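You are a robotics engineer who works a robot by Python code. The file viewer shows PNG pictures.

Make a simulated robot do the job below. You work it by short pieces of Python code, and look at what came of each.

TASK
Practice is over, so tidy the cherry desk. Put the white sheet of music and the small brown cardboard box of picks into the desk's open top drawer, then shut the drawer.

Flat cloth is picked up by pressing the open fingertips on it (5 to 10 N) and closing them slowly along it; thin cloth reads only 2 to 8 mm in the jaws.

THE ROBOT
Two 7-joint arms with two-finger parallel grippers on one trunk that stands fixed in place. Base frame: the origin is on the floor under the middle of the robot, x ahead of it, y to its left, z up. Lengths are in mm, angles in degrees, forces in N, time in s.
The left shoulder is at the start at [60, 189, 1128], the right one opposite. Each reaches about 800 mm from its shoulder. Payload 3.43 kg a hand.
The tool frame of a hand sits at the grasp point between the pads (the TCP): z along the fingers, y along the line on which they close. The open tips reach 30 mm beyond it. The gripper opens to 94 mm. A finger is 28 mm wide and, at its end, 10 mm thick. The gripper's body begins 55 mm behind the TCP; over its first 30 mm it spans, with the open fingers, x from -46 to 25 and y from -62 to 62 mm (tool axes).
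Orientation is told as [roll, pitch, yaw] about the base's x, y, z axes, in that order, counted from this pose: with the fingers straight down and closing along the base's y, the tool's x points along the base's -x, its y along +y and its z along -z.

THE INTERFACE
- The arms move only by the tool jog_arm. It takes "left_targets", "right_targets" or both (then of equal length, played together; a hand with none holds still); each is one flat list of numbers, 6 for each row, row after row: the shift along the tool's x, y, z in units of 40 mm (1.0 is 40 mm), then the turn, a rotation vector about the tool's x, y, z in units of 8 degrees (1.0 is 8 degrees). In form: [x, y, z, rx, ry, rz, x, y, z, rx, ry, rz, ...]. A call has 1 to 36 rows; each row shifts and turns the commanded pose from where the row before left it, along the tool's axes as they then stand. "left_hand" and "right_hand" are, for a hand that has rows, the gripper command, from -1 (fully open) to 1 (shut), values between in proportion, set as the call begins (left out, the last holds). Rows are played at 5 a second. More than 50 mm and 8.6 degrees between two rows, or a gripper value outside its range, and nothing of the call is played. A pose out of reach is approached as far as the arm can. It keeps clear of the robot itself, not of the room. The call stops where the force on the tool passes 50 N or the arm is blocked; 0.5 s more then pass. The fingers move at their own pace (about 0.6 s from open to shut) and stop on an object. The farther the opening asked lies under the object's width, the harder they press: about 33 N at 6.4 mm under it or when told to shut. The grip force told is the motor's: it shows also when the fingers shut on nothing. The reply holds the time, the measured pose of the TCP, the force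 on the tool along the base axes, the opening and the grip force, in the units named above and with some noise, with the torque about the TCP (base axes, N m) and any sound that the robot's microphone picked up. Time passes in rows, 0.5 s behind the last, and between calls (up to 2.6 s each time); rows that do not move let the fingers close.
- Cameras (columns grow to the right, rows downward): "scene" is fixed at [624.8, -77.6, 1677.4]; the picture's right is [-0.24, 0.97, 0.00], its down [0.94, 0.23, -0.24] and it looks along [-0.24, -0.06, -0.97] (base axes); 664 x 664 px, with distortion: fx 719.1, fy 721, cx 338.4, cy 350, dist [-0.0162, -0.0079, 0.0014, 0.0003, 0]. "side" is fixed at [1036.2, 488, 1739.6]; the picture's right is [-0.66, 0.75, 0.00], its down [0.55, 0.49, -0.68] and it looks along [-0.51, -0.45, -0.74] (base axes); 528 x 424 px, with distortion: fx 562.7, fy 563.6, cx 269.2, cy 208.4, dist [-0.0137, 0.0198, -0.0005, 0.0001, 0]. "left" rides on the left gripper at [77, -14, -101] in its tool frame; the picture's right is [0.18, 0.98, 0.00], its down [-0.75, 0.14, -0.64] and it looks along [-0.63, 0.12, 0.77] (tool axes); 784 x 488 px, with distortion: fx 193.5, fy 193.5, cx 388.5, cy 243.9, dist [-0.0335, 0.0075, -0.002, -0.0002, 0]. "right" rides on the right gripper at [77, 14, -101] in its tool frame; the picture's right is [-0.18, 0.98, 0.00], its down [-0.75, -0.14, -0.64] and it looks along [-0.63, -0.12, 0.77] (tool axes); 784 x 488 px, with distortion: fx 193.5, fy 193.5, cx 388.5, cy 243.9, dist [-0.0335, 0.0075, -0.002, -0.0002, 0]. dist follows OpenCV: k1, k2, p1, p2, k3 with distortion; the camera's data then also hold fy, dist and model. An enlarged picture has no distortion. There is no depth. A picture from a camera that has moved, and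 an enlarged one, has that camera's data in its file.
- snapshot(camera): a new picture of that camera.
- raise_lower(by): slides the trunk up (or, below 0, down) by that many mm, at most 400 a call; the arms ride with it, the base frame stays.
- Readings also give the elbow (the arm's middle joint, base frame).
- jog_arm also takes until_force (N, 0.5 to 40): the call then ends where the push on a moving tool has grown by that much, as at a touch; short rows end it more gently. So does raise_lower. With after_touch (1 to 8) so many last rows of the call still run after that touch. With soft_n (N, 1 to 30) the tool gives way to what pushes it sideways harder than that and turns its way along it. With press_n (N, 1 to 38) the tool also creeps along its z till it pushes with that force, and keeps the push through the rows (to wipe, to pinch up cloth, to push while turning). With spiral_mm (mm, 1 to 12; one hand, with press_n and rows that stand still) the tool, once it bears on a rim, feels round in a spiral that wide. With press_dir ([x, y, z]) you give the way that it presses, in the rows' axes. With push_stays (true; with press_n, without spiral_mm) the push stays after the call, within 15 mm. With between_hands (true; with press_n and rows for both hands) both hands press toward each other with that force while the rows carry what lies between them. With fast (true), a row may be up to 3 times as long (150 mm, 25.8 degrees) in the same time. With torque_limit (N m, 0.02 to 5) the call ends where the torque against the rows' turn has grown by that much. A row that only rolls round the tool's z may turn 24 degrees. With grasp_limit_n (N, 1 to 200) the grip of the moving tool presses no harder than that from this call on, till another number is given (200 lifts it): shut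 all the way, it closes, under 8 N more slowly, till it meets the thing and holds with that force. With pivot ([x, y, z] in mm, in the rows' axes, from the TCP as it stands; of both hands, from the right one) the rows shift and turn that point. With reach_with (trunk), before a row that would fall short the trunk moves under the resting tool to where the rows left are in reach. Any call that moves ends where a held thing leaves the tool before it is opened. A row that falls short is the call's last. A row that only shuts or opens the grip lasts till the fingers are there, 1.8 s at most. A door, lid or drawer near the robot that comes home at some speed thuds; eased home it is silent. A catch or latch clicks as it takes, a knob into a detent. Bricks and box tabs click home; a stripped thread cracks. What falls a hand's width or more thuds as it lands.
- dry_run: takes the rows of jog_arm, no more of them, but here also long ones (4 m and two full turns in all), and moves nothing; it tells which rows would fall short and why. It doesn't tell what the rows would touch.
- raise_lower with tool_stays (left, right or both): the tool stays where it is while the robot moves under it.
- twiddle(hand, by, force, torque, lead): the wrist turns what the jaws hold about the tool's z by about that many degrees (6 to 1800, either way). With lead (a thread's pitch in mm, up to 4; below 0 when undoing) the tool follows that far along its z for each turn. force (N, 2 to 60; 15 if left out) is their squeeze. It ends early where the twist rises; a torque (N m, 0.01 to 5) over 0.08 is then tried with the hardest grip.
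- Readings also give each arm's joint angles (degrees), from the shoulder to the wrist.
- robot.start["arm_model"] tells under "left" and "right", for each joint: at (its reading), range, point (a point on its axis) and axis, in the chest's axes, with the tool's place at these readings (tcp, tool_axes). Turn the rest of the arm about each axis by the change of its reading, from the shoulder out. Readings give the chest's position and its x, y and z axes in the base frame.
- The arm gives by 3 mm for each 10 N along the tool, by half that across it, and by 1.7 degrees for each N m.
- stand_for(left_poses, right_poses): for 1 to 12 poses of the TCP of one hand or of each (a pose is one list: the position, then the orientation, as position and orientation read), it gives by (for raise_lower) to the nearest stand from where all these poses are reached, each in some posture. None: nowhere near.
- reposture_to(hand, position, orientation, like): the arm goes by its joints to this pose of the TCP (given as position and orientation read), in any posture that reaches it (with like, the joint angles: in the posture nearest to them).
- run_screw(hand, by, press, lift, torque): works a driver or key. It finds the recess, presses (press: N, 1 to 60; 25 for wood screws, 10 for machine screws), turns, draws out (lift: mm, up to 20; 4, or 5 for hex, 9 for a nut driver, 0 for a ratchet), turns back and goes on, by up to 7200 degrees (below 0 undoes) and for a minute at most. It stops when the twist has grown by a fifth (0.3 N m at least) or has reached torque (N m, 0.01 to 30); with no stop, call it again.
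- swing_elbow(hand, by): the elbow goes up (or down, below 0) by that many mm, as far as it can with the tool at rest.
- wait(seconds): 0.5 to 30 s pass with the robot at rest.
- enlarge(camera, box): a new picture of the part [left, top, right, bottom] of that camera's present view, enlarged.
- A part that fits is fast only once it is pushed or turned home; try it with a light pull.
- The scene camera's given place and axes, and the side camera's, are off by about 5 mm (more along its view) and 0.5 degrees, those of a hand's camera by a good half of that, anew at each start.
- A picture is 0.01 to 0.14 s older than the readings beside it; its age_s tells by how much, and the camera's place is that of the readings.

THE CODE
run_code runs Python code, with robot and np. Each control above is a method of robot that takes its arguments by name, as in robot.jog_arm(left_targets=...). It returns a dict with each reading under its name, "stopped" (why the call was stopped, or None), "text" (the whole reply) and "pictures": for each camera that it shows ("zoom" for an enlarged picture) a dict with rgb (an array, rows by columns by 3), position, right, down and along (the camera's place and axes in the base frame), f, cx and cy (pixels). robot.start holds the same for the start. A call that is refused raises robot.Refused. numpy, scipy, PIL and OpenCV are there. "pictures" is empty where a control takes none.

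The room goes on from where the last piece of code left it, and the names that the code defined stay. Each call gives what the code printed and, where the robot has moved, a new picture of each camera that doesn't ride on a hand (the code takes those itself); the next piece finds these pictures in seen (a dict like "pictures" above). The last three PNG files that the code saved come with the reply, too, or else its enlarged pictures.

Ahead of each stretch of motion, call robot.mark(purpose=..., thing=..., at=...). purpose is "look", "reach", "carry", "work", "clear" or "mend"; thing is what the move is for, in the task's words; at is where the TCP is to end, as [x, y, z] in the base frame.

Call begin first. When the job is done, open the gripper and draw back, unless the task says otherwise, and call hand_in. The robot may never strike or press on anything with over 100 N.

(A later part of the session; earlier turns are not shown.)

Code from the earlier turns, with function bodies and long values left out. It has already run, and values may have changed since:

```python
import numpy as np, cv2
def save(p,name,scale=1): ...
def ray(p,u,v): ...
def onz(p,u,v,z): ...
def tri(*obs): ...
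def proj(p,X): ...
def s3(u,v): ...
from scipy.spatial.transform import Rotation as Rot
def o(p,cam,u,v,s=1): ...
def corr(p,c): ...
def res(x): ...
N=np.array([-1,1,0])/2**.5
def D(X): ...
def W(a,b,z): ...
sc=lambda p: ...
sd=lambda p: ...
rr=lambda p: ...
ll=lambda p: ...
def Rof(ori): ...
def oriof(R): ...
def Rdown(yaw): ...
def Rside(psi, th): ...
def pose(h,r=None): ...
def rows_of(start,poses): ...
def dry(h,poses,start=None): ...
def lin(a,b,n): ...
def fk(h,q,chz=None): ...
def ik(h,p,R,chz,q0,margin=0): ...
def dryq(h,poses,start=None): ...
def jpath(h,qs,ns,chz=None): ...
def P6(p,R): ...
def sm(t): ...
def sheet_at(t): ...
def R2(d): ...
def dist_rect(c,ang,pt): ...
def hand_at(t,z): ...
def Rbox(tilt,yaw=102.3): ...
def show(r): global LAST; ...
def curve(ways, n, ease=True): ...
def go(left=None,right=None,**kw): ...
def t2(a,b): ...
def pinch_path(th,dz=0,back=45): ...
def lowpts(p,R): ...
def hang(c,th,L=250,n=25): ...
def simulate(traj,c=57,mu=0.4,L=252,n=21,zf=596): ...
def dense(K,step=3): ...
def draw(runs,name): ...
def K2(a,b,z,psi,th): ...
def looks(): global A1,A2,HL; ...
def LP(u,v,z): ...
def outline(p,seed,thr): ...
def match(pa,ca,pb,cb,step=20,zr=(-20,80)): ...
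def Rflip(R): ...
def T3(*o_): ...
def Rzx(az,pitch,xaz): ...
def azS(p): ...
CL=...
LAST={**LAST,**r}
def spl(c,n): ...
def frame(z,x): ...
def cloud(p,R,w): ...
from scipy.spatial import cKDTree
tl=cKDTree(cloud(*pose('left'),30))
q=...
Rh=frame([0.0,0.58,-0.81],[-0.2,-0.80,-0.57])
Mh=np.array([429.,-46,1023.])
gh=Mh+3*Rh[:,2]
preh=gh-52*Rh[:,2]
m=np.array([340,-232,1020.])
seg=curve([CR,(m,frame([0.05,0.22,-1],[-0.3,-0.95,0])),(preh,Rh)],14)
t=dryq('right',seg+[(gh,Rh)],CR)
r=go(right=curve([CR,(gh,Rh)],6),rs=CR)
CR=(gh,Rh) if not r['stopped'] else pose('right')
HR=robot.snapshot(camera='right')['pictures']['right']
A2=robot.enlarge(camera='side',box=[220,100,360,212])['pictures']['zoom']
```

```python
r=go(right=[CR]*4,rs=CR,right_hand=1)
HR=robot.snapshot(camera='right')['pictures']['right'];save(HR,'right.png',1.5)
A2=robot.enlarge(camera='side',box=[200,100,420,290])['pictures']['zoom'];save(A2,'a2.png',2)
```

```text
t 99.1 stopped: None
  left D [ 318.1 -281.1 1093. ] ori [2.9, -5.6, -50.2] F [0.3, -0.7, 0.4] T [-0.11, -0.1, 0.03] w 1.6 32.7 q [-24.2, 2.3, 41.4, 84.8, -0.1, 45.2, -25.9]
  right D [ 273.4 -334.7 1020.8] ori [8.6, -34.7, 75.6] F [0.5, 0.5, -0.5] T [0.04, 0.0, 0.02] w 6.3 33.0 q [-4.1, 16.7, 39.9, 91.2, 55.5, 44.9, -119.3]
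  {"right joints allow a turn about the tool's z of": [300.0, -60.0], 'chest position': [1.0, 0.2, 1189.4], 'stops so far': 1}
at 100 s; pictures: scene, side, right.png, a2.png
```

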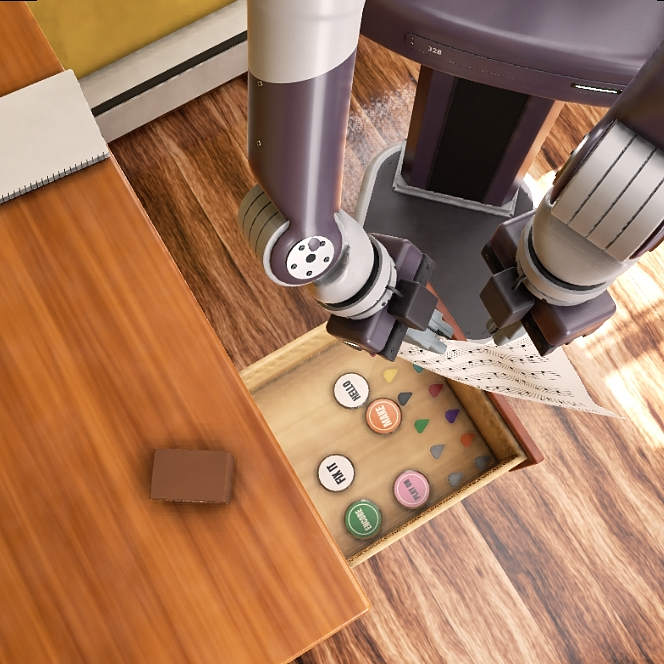

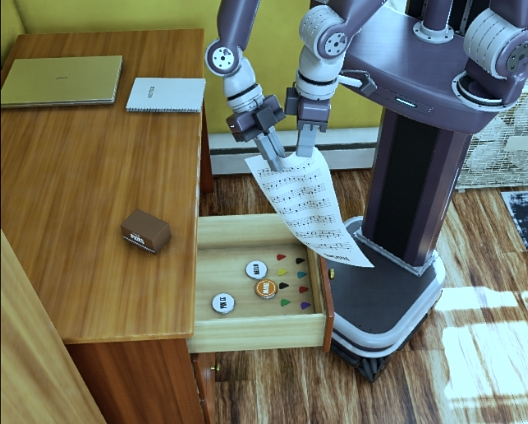

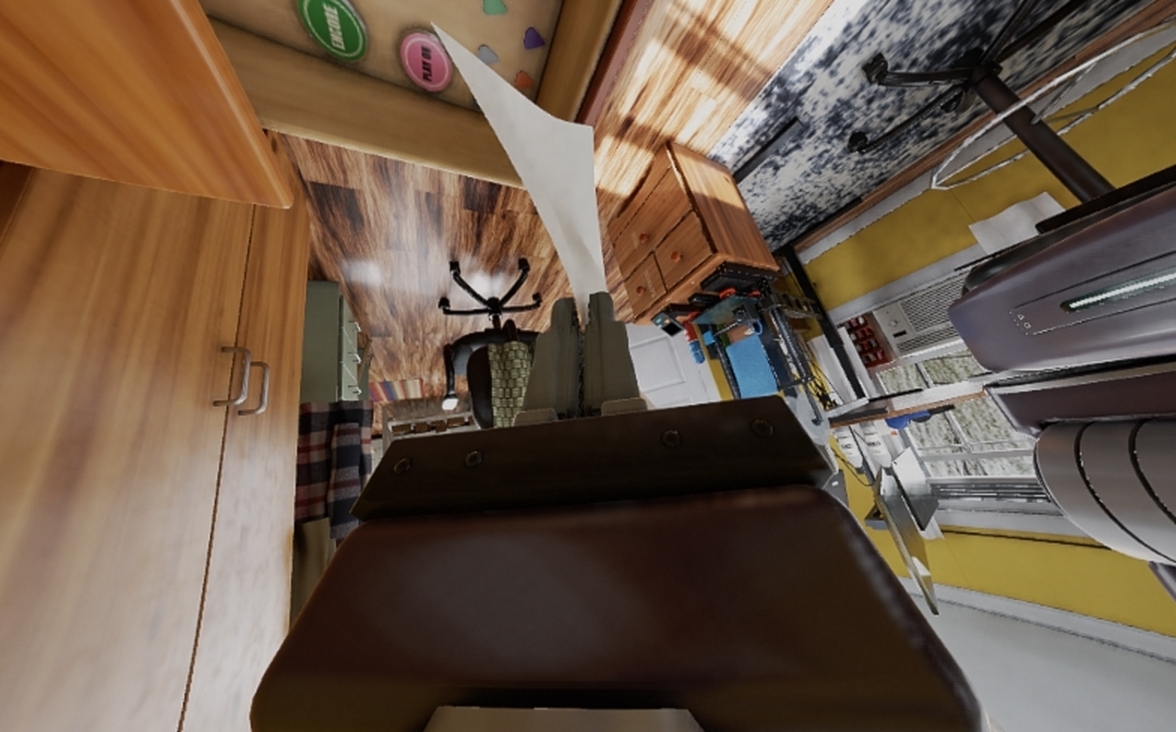

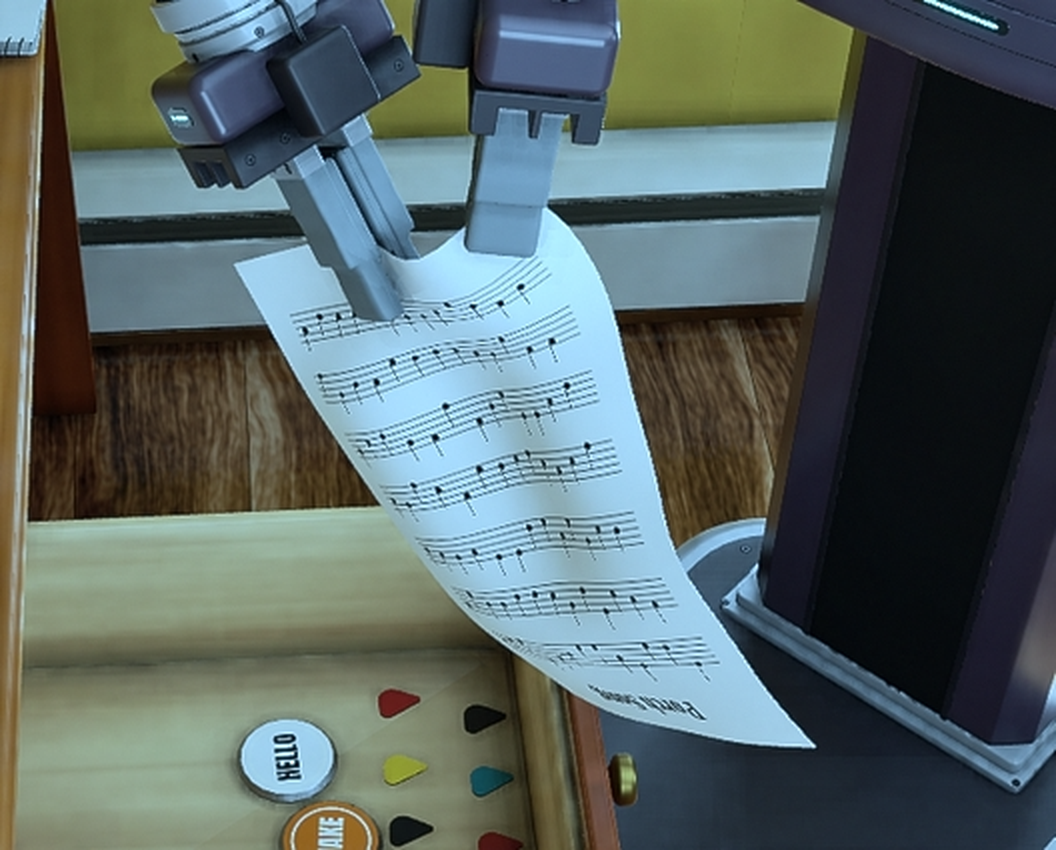

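```python
robot.mark(purpose='mend',thing='white sheet of music',at=[float(x) for x in CL[0]])
r=go(left=[CL]*3,ls=CL,left_hand=-0.6)
HL=robot.snapshot(camera='left')['pictures']['left'];save(HL,'left.png',1.5)
A2=robot.enlarge(camera='side',box=[200,100,420,290])['pictures']['zoom'];save(A2,'a2.png',2)
```

```text
t 101.6 stopped: None
  left D [ 316.4 -281.4 1091.2] ori [2.8, -5.6, -50.2] F [-0.3, 0.3, 0.7] T [-0.01, 0.02, -0.01] w 74.9 0.0 q [-24.2, 2.2, 41.5, 84.9, 0.1, 45.1, -26.0]
  right D [ 273.2 -334.9 1020.9] ori [8.5, -34.7, 75.6] F [-0.7, -0.9, -0.4] T [0.02, -0.02, 0.03] w 6.3 33.3 q [-4.1, 16.6, 40.0, 91.3, 55.5, 44.8, -119.3]
  {"left joints allow a turn about the tool's z of": [140.0, -190.0], 'chest position': [1.0, 0.2, 1189.4], 'stops so far': 1}
at 102 s; pictures: scene, side, left.png, a2.png
```

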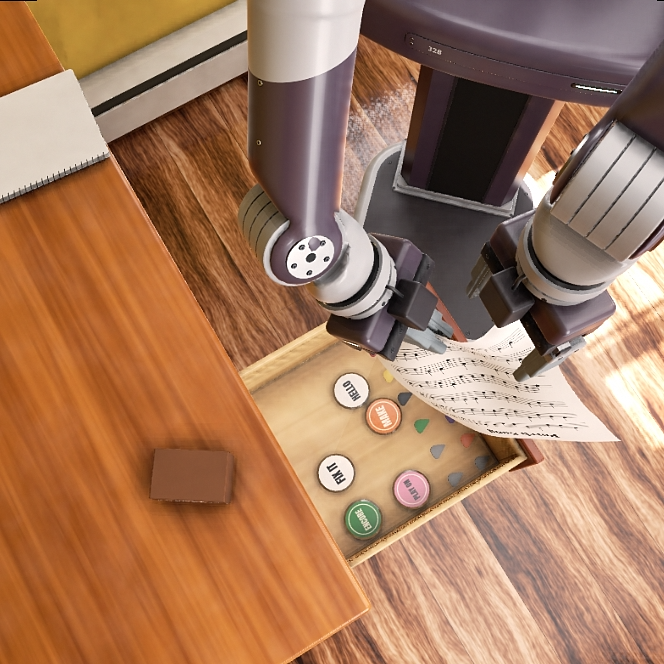

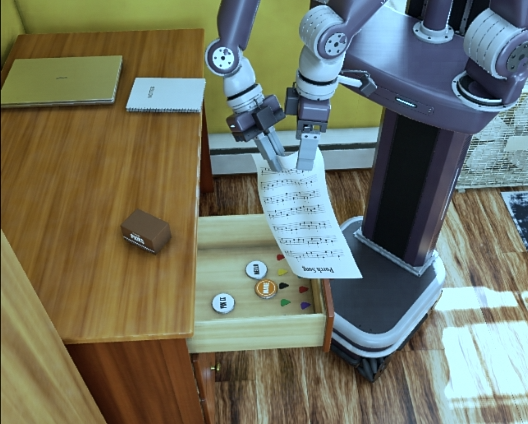

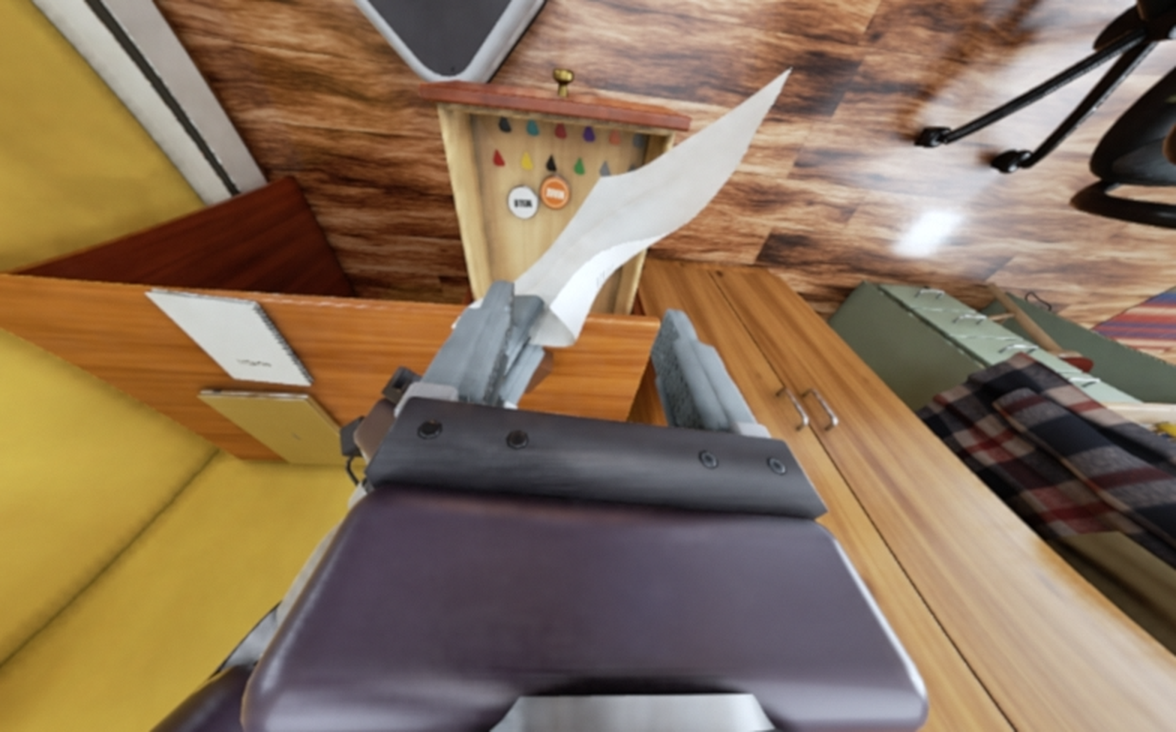

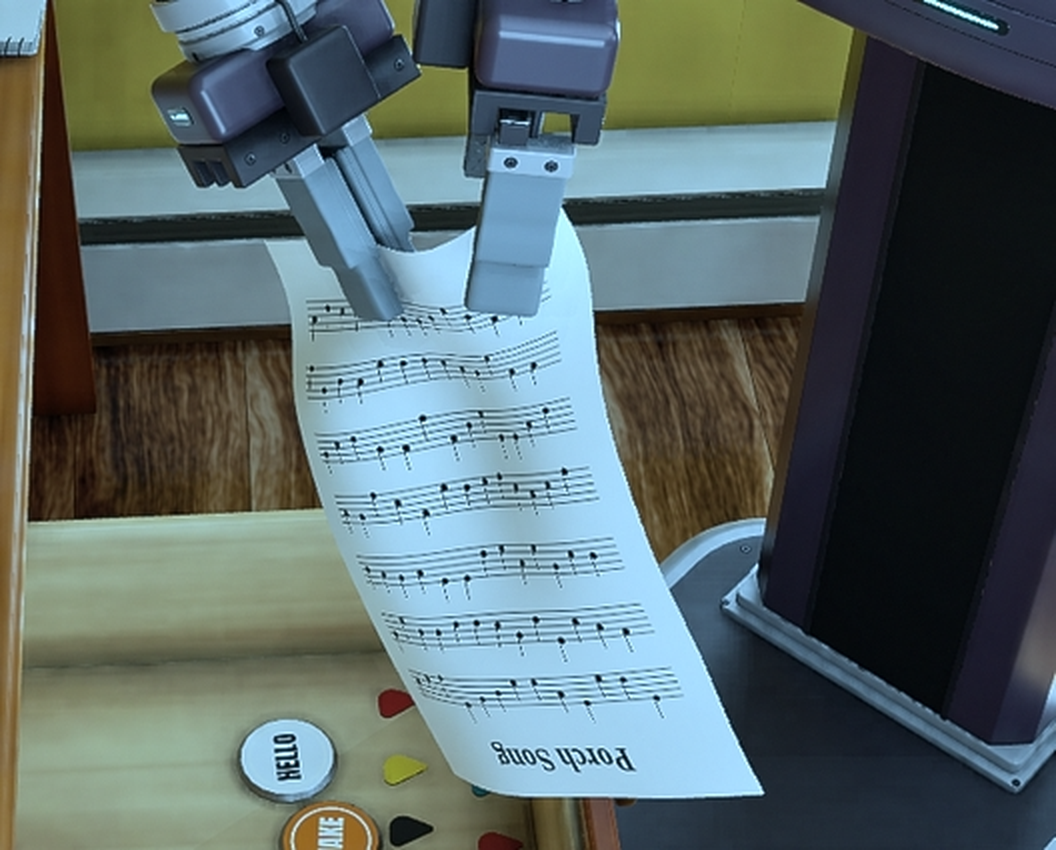

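```python
def KL(p,pitch):
    p=np.array(p,float);az=azS(p);return (p,Rzx(az,pitch,az+180))
def KLd(a,b,z,pitch): return KL(W(a,b,z),pitch)
wl=[CL,(np.array([395,85,1100.]),Rzx(azS([395,85]),83,140)),KL([375,150,1020],76),KL([365,160,880],62),KLd(345,-150,740,50)]
sL=curve(wl,20)
wr=[CR,(np.array([450,-60,1016.]),frame([0.06,0.3,-1],[-0.4,-0.9,-0.25])),K2(283,-400,1012,-45,86)]
sR=[CR]+curve(wr,15);sR+=[sR[-1]]*4
t=robot.dry_run(left_targets=rows_of(CL,sL),right_targets=rows_of(CR,sR))['text'];print(t)
print(dryq('left',sL+[KLd(340,b,718,48) for b in(-170,-250,-350,-420,-490)],CL))
later=[K2(283,b,z,-45,th) for b,z,th in [(-478,895,76),(-476,865,76),(-440,857,78),(-400,843,80),(-360,814,82),(-338,772,84),(-336,700,84)]]
print(dryq('right',sR+later,CR))
if 'every row' in t:
    robot.mark(purpose='mend',thing='white sheet of music',at=[float(x) for x in sR[-1][0]])
    r=go(left=sL,right=sR,ls=CL,rs=CR)
    CL,CR=(sL[-1],sR[-1]) if not r['stopped'] else (pose('left'),pose('right'))
def looksR():
    global HR,A2
    HR=robot.snapshot(camera='right')['pictures']['right'];save(HR,'right.png',1.5)
    A2=robot.enlarge(camera='side',box=[130,150,380,355])['pictures']['zoom'];save(A2,'a2.png',2)
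looksR()
```

```text
every row is in reach
every row is in reach
right hand would fall short: row 25, 26, 27 (row 25: the arm would meet the other arm; short by 22.0 mm and 1.0 degrees; the last pose is in reach with the trunk moved by 50.0 mm; with reach_with the robot looks for a place from which the rows are in reach)
t 106.8 stopped: None
  left D [ 343.7 -147.4  741.4] ori [-0.3, -40.1, -9.9] F [-0.4, -1.0, 0.0] T [0.0, 0.0, -0.02] w 74.9 0.0 q [-9.6, 52.1, 81.0, 66.5, -0.5, -59.7, 0.0]
  right D [ 284.  -401.1 1013.3] ori [-3.8, -0.1, 45.2] F [-0.2, -0.6, -0.6] T [0.04, 0.01, 0.04] w 6.3 32.7 q [-15.7, 28.5, 27.4, 83.7, -5.4, 38.5, -25.3]
  {"left joints allow a turn about the tool's z of": [170.0, -170.0], "right joints allow a turn about the tool's z of": [190.0, -140.0], 'chest position': [1.7, 0.3, 1200.4], 'stops so far': 1}
at 107 s; pictures: scene, side, right.png, a2.png
```

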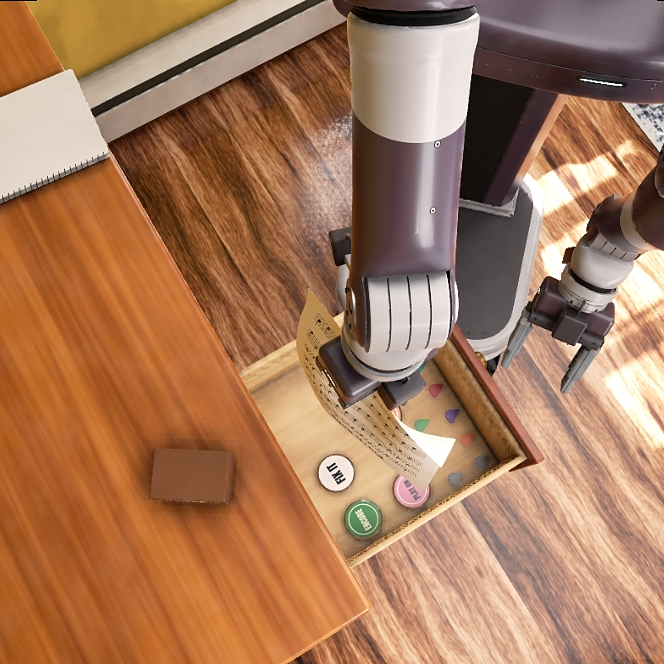

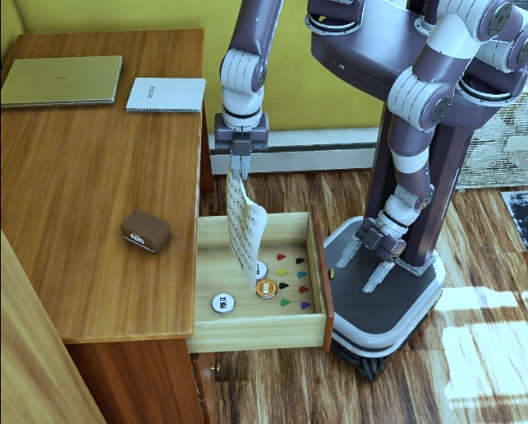

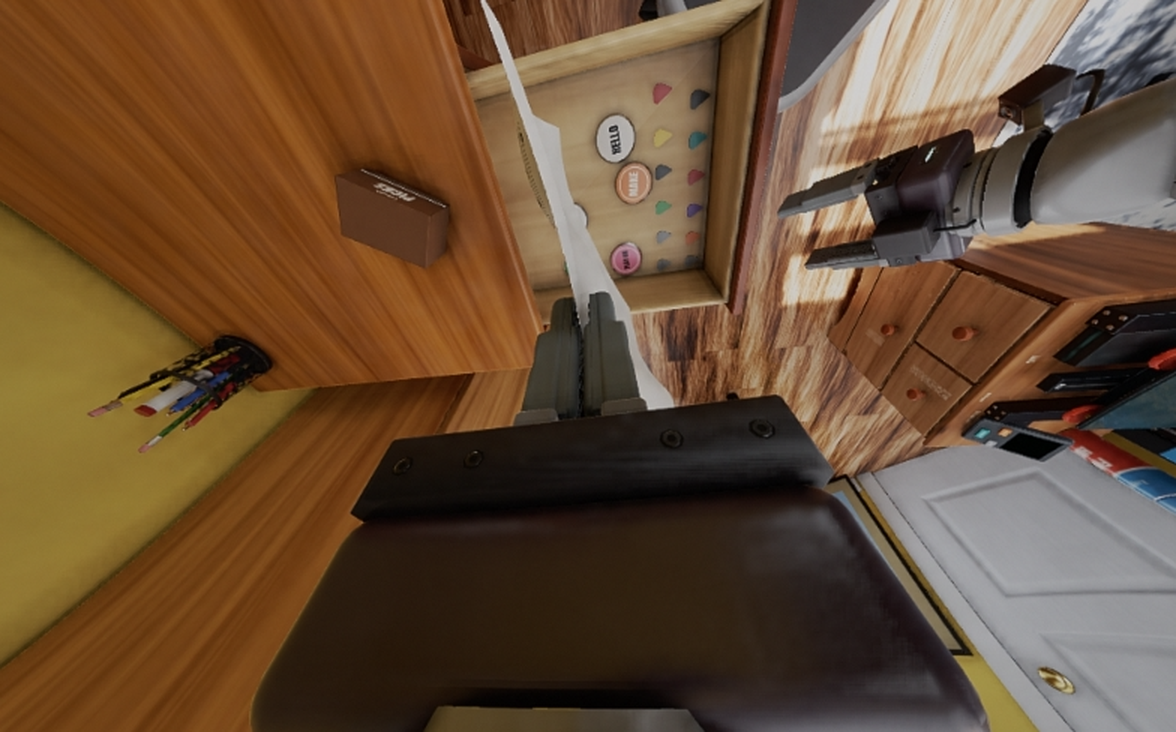

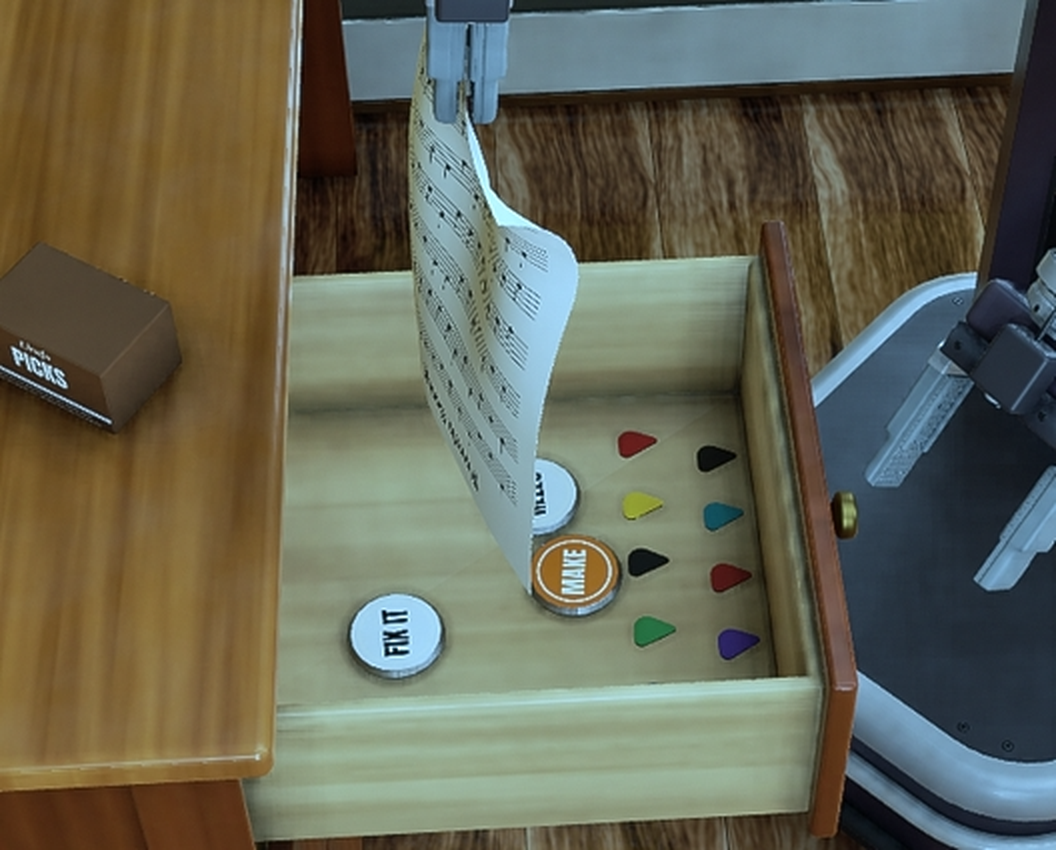

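```python
A1=robot.enlarge(camera='scene',box=[270,275,500,505])['pictures']['zoom'];save(A1,'a1.png',1.5)
A2=robot.enlarge(camera='side',box=[190,140,340,305])['pictures']['zoom'];save(A2,'a2.png',2)
R4=robot.enlarge(camera='right',box=[290,0,490,280])['pictures']['zoom'];save(R4,'r4.png',1.5)
```

```text
at 107 s; pictures: a1.png, a2.png, r4.png
```

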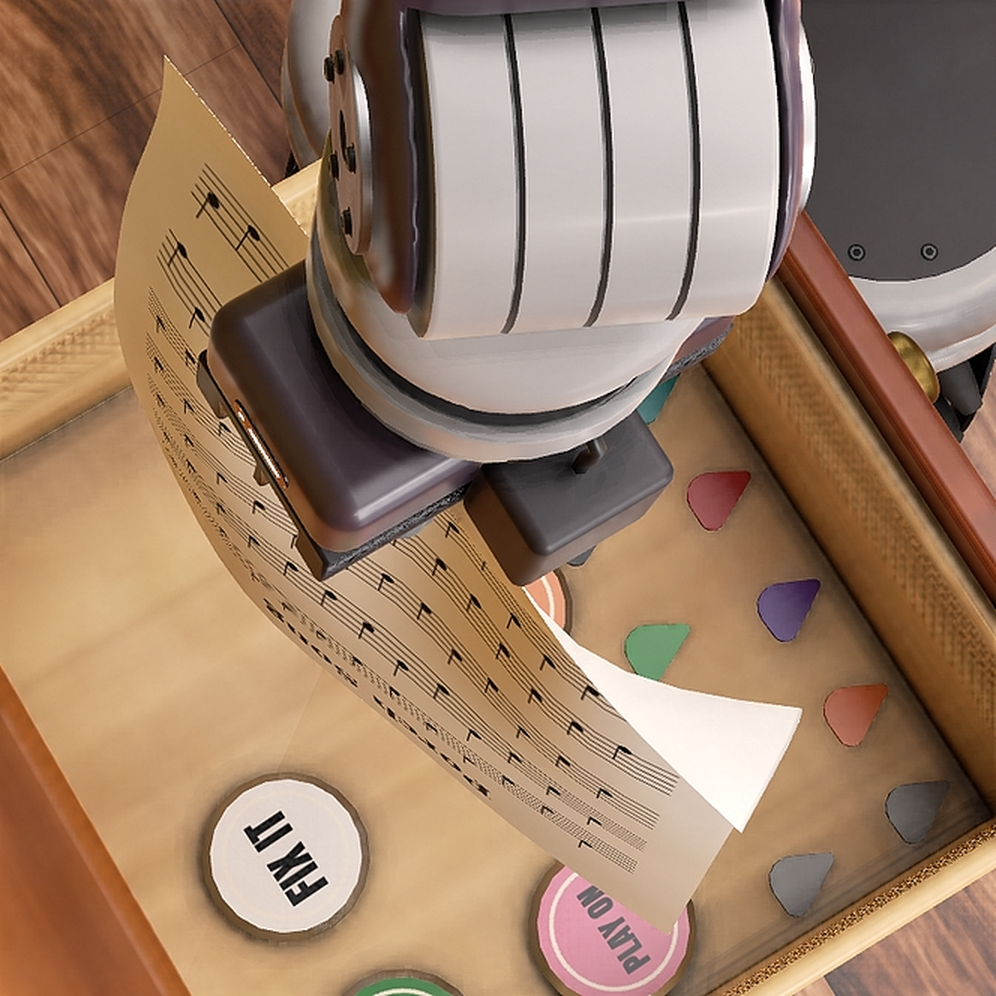

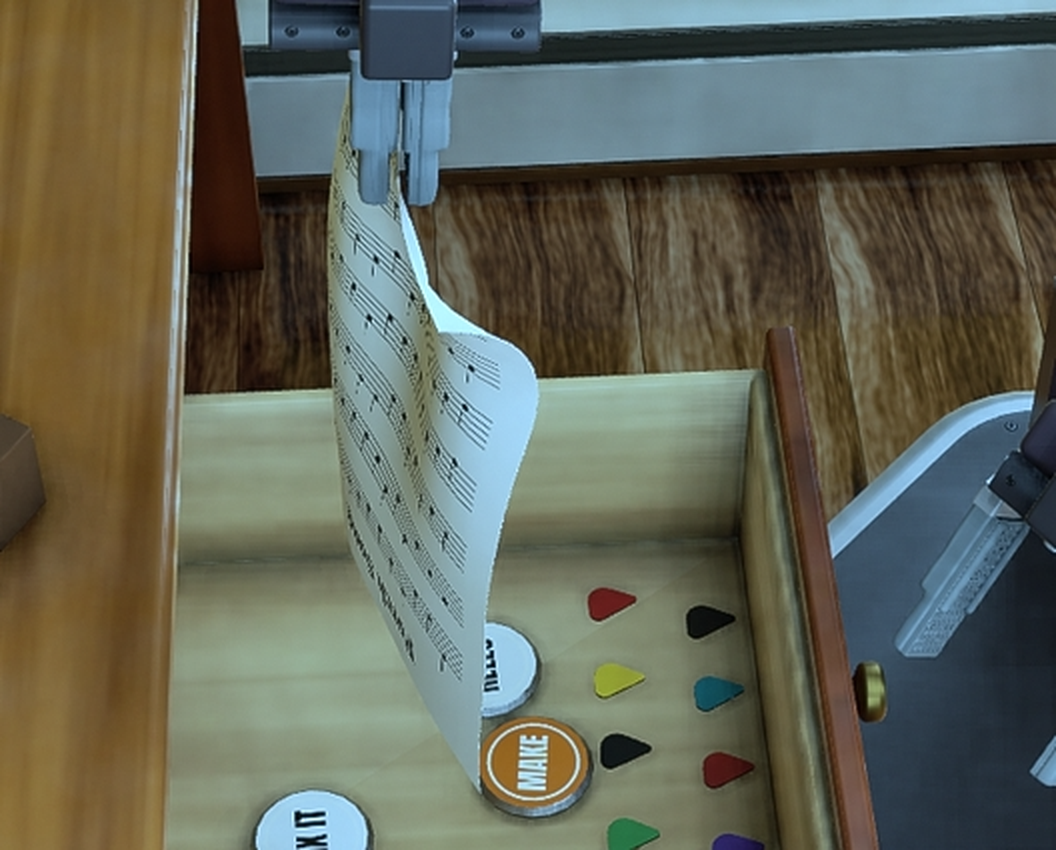

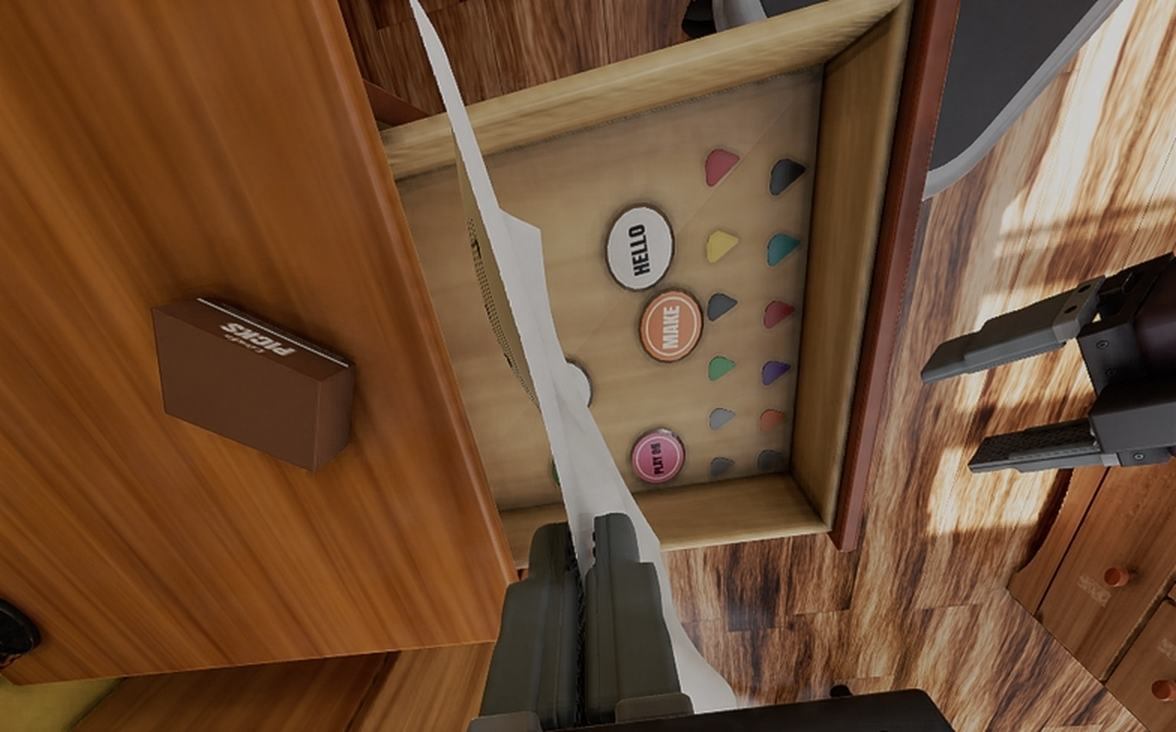

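```python
X,e=tri((sc(A1),669/1.5,938/1.5),(sd(A2),481/2,792/2));print('low +a',D(X),e)
X,e=tri((sc(A1),740/1.5,833/1.5),(sd(A2),441/2,333/2));print('top +a',D(X),e)
for z in (728,735,742): print('low -a',D(onz(rr(R4),540/1.5,229/1.5,z)),'scene px',proj(sc(A1),onz(rr(R4),540/1.5,229/1.5,z))*1.5)
print('top -a',D(onz(sc(A1),165/1.5,55/1.5,1012)))
print('low edge',[D(onz(sc(A1),u/1.5,v/1.5,738)) for u,v in [(240,592),(300,648),(400,733),(500,822),(580,880)]])
```

```text
low +a [ 408.5 -380.5  759.7] [0.1, 0.1]
top +a [ 392.1 -388.6 1013.5] [0.0, 0.0]
low -a [ 200.7 -433.3  728. ] scene px [[155.4 447.9]]
low -a [ 200.8 -432.4  735. ] scene px [[157.4 442.1]]
low -a [ 200.9 -431.4  742. ] scene px [[159.4 436.2]]
top -a [ 179.9 -405.5 1012. ]
low edge [array([ 254.6, -434.4,  738. ]), array([ 278.7, -427.5,  738. ]), array([ 316.2, -414.8,  738. ]), array([ 354.3, -403. ,  738. ]), array([ 381.1, -391.5,  738. ])]
at 107 s; pictures: none, as the robot has not moved
```

```python
def KR(a,b,z,psi,th,roll=0):
    return (W(a,b,z),Rot.from_rotvec(N*np.radians(roll)).as_matrix()@Rside(psi,th))
print(D(KR(0,0,0,-45,90,4)[1][:,2]*100))
ways=[CR,KR(285,-425,965,-53,83,3),KR(286,-474,893,-56,78,4)]
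seg=curve(ways,12)
later=[KR(286,b,z,-56,th,ro) for b,z,th,ro in [(-476,865,78,4),(-440,857,78,4),(-400,843,80,3),(-360,814,82,2),(-338,772,84,2),(-336,690,84,1)]]
t=dryq('right',seg+later,CR);print(t)
if 'every row' in t:
    robot.mark(purpose='carry',thing='white sheet of music',at=[float(x) for x in seg[-1][0]])
    r=go(right=seg,rs=CR)
    CR=seg[-1] if not r['stopped'] else pose('right')
    looksR()
    A1=robot.enlarge(camera='scene',box=[220,340,440,560])['pictures']['zoom'];save(A1,'a1.png',1.5)
```

```text
[ -7.   -0.  -99.8]
every row is in reach
t 109.8 stopped: None
  left D [ 343.5 -147.4  741.5] ori [-0.3, -39.9, -10.0] F [-0.1, 0.6, 0.8] T [0.02, 0.01, 0.03] w 74.9 0.0 q [-9.6, 50.2, 81.4, 68.1, -0.5, -59.8, 0.0]
  right D [ 287.  -475.1  893.1] ori [-12.4, 4.2, 34.1] F [0.5, -0.3, -0.3] T [-0.01, 0.02, 0.04] w 6.3 33.6 q [-12.3, 51.1, 27.7, 64.9, -21.8, 37.4, -4.8]
  {"right joints allow a turn about the tool's z of": [180.0, -170.0], 'chest position': [2.4, -0.3, 1193.4], 'stops so far': 1}
at 111 s; pictures: scene, side, right.png, a2.png, a1.png
```

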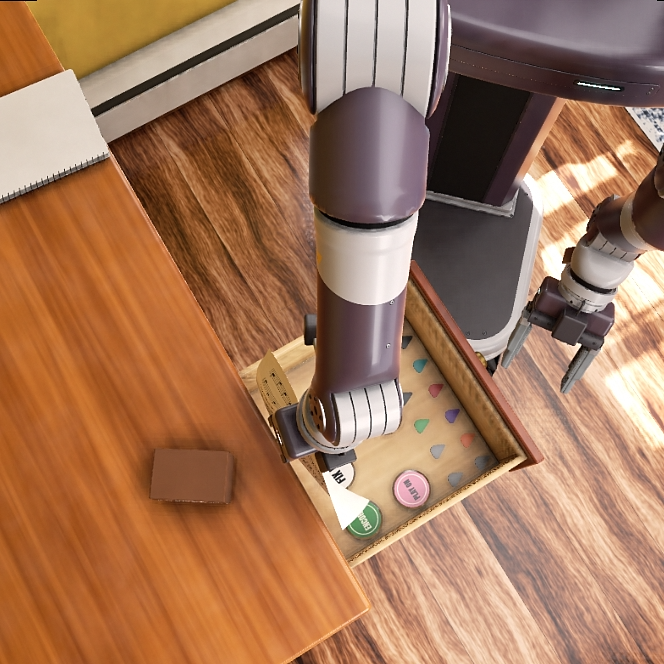

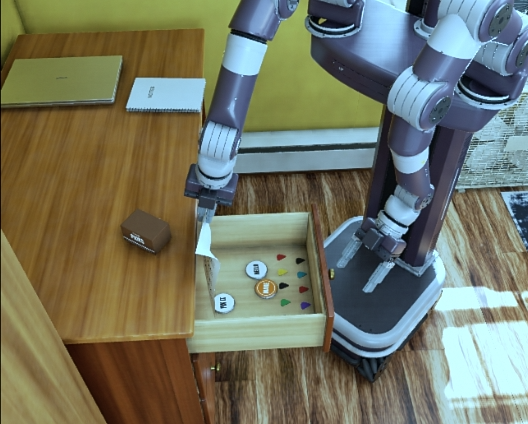

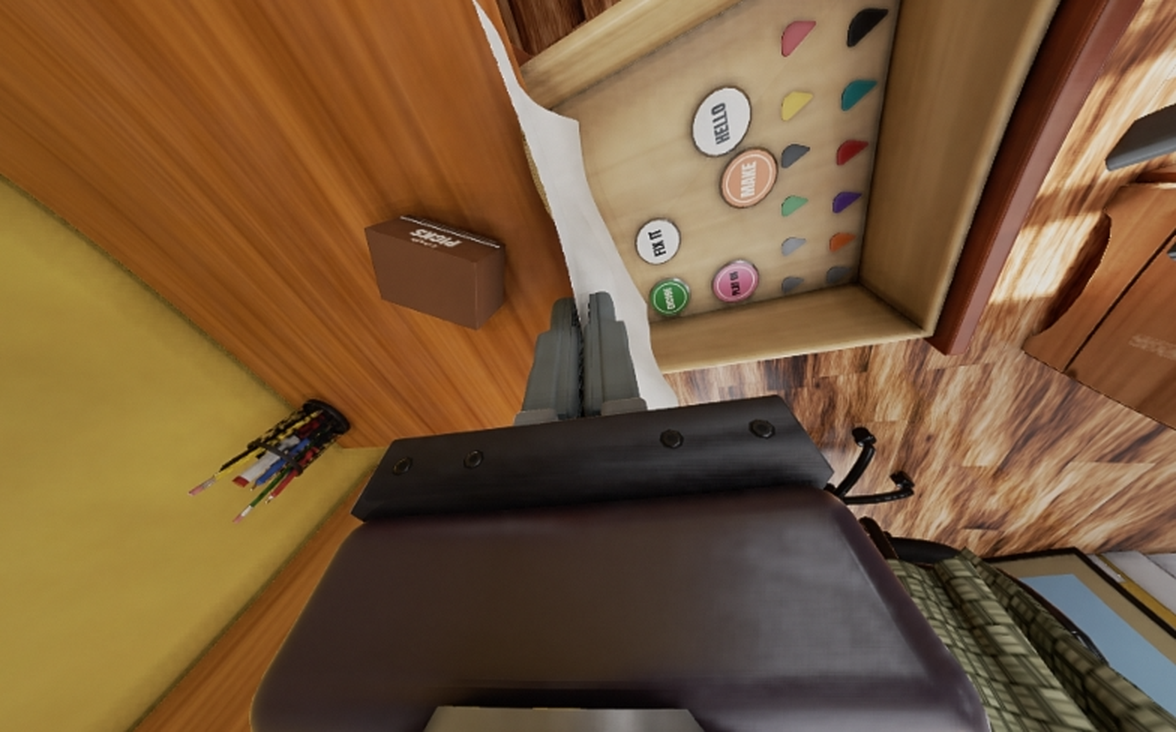

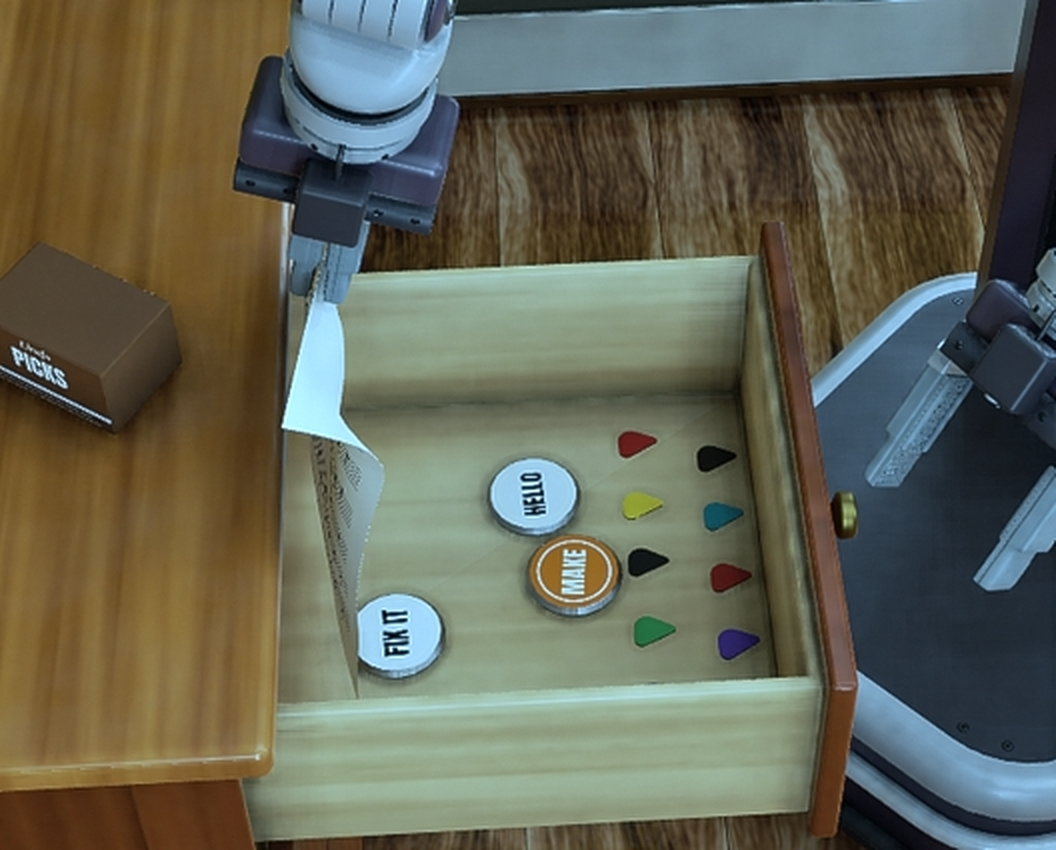

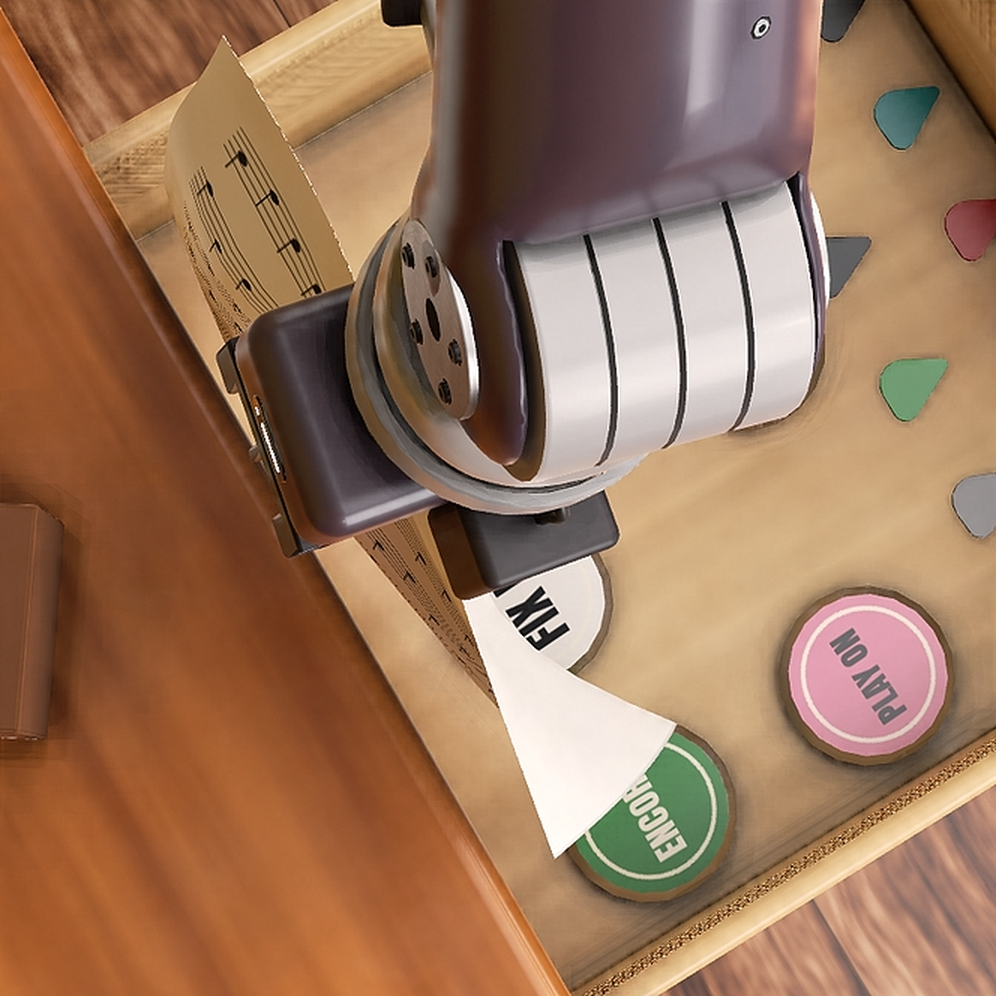

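```python
for z in (612,622,632): print(z,'low -a',D(onz(rr(HR),579/1.5,121/1.5,z)),'low +a',D(onz(sd(A2),357/2,700/2,z)))
HL=robot.snapshot(camera='left')['pictures']['left'];save(HL,'left.png',1.5)
```

```text
612 low -a [ 174.3 -507.2  612. ] low +a [ 371.7 -479.2  612. ]
622 low -a [ 175.6 -505.1  622. ] low +a [ 377.9 -478.4  622. ]
632 low -a [ 176.9 -503.   632. ] low +a [ 384.1 -477.6  632. ]
at 111 s; pictures: left.png
```

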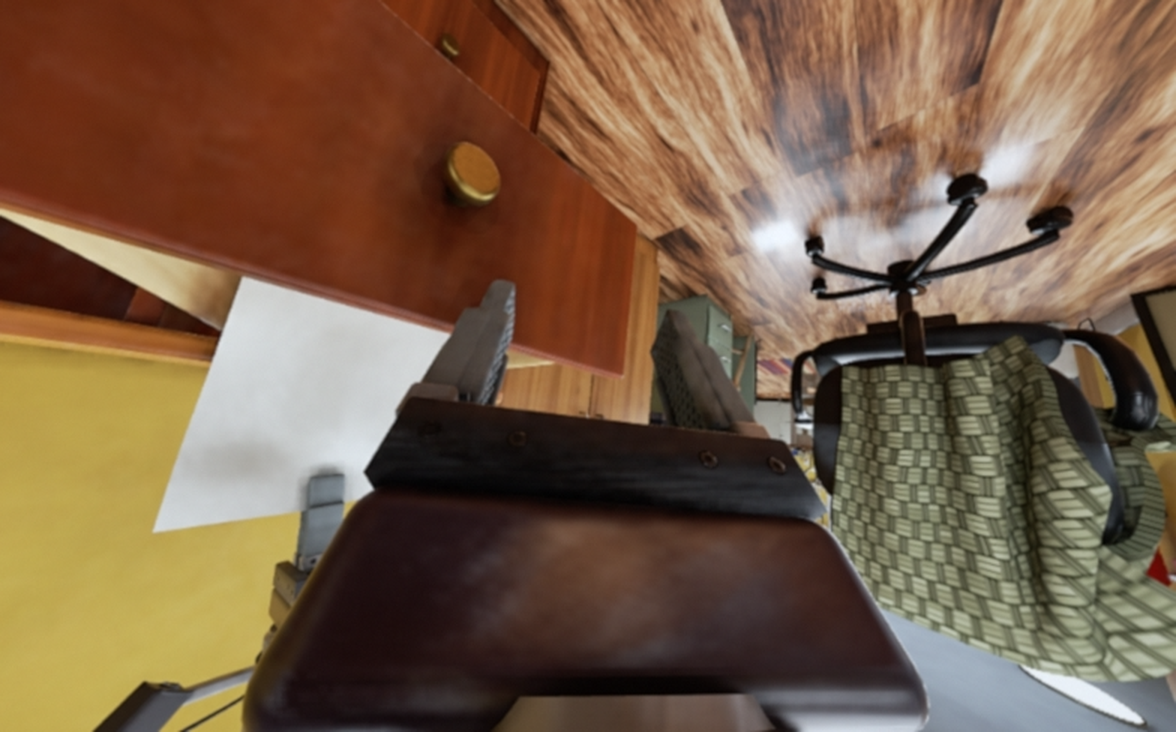

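```python
ways=[CR]+[KR(a,b,z,ps,th,ro) for a,b,z,ps,th,ro in [(288,-479,874,-58,78,4),(289,-474,863,-59,78,4),(289,-440,855,-59,79,4),(289,-400,841,-58,80,3),(289,-362,813,-57,82,2),(289,-340,772,-56,83,2)]]
seg=curve(ways,18)
robot.mark(purpose='carry',thing='white sheet of music',at=[float(x) for x in seg[-1][0]])
r=go(right=seg,rs=CR)
CR=seg[-1] if not r['stopped'] else pose('right')
looksR()
A1=robot.enlarge(camera='scene',box=[240,320,490,570])['pictures']['zoom'];save(A1,'a1.png',1.5)
```

```text
t 114.5 stopped: None
  left D [ 343.7 -147.2  741.4] ori [-0.3, -39.9, -9.9] F [0.5, -0.4, 0.0] T [0.0, -0.02, 0.0] w 74.9 0.0 q [-9.6, 50.2, 81.4, 68.1, -0.5, -59.7, 0.0]
  right D [ 290.2 -339.3  771. ] ori [-7.6, 2.0, 33.7] F [0.0, 0.7, -0.2] T [-0.02, 0.0, 0.02] w 6.3 33.2 q [-25.7, 60.3, 36.7, 63.5, -21.2, 21.7, 11.9]
  {"right joints allow a turn about the tool's z of": [160.0, -190.0], 'chest position': [2.2, -0.0, 1193.4], 'stops so far': 1}
at 115 s; pictures: scene, side, right.png, a2.png, a1.png
```

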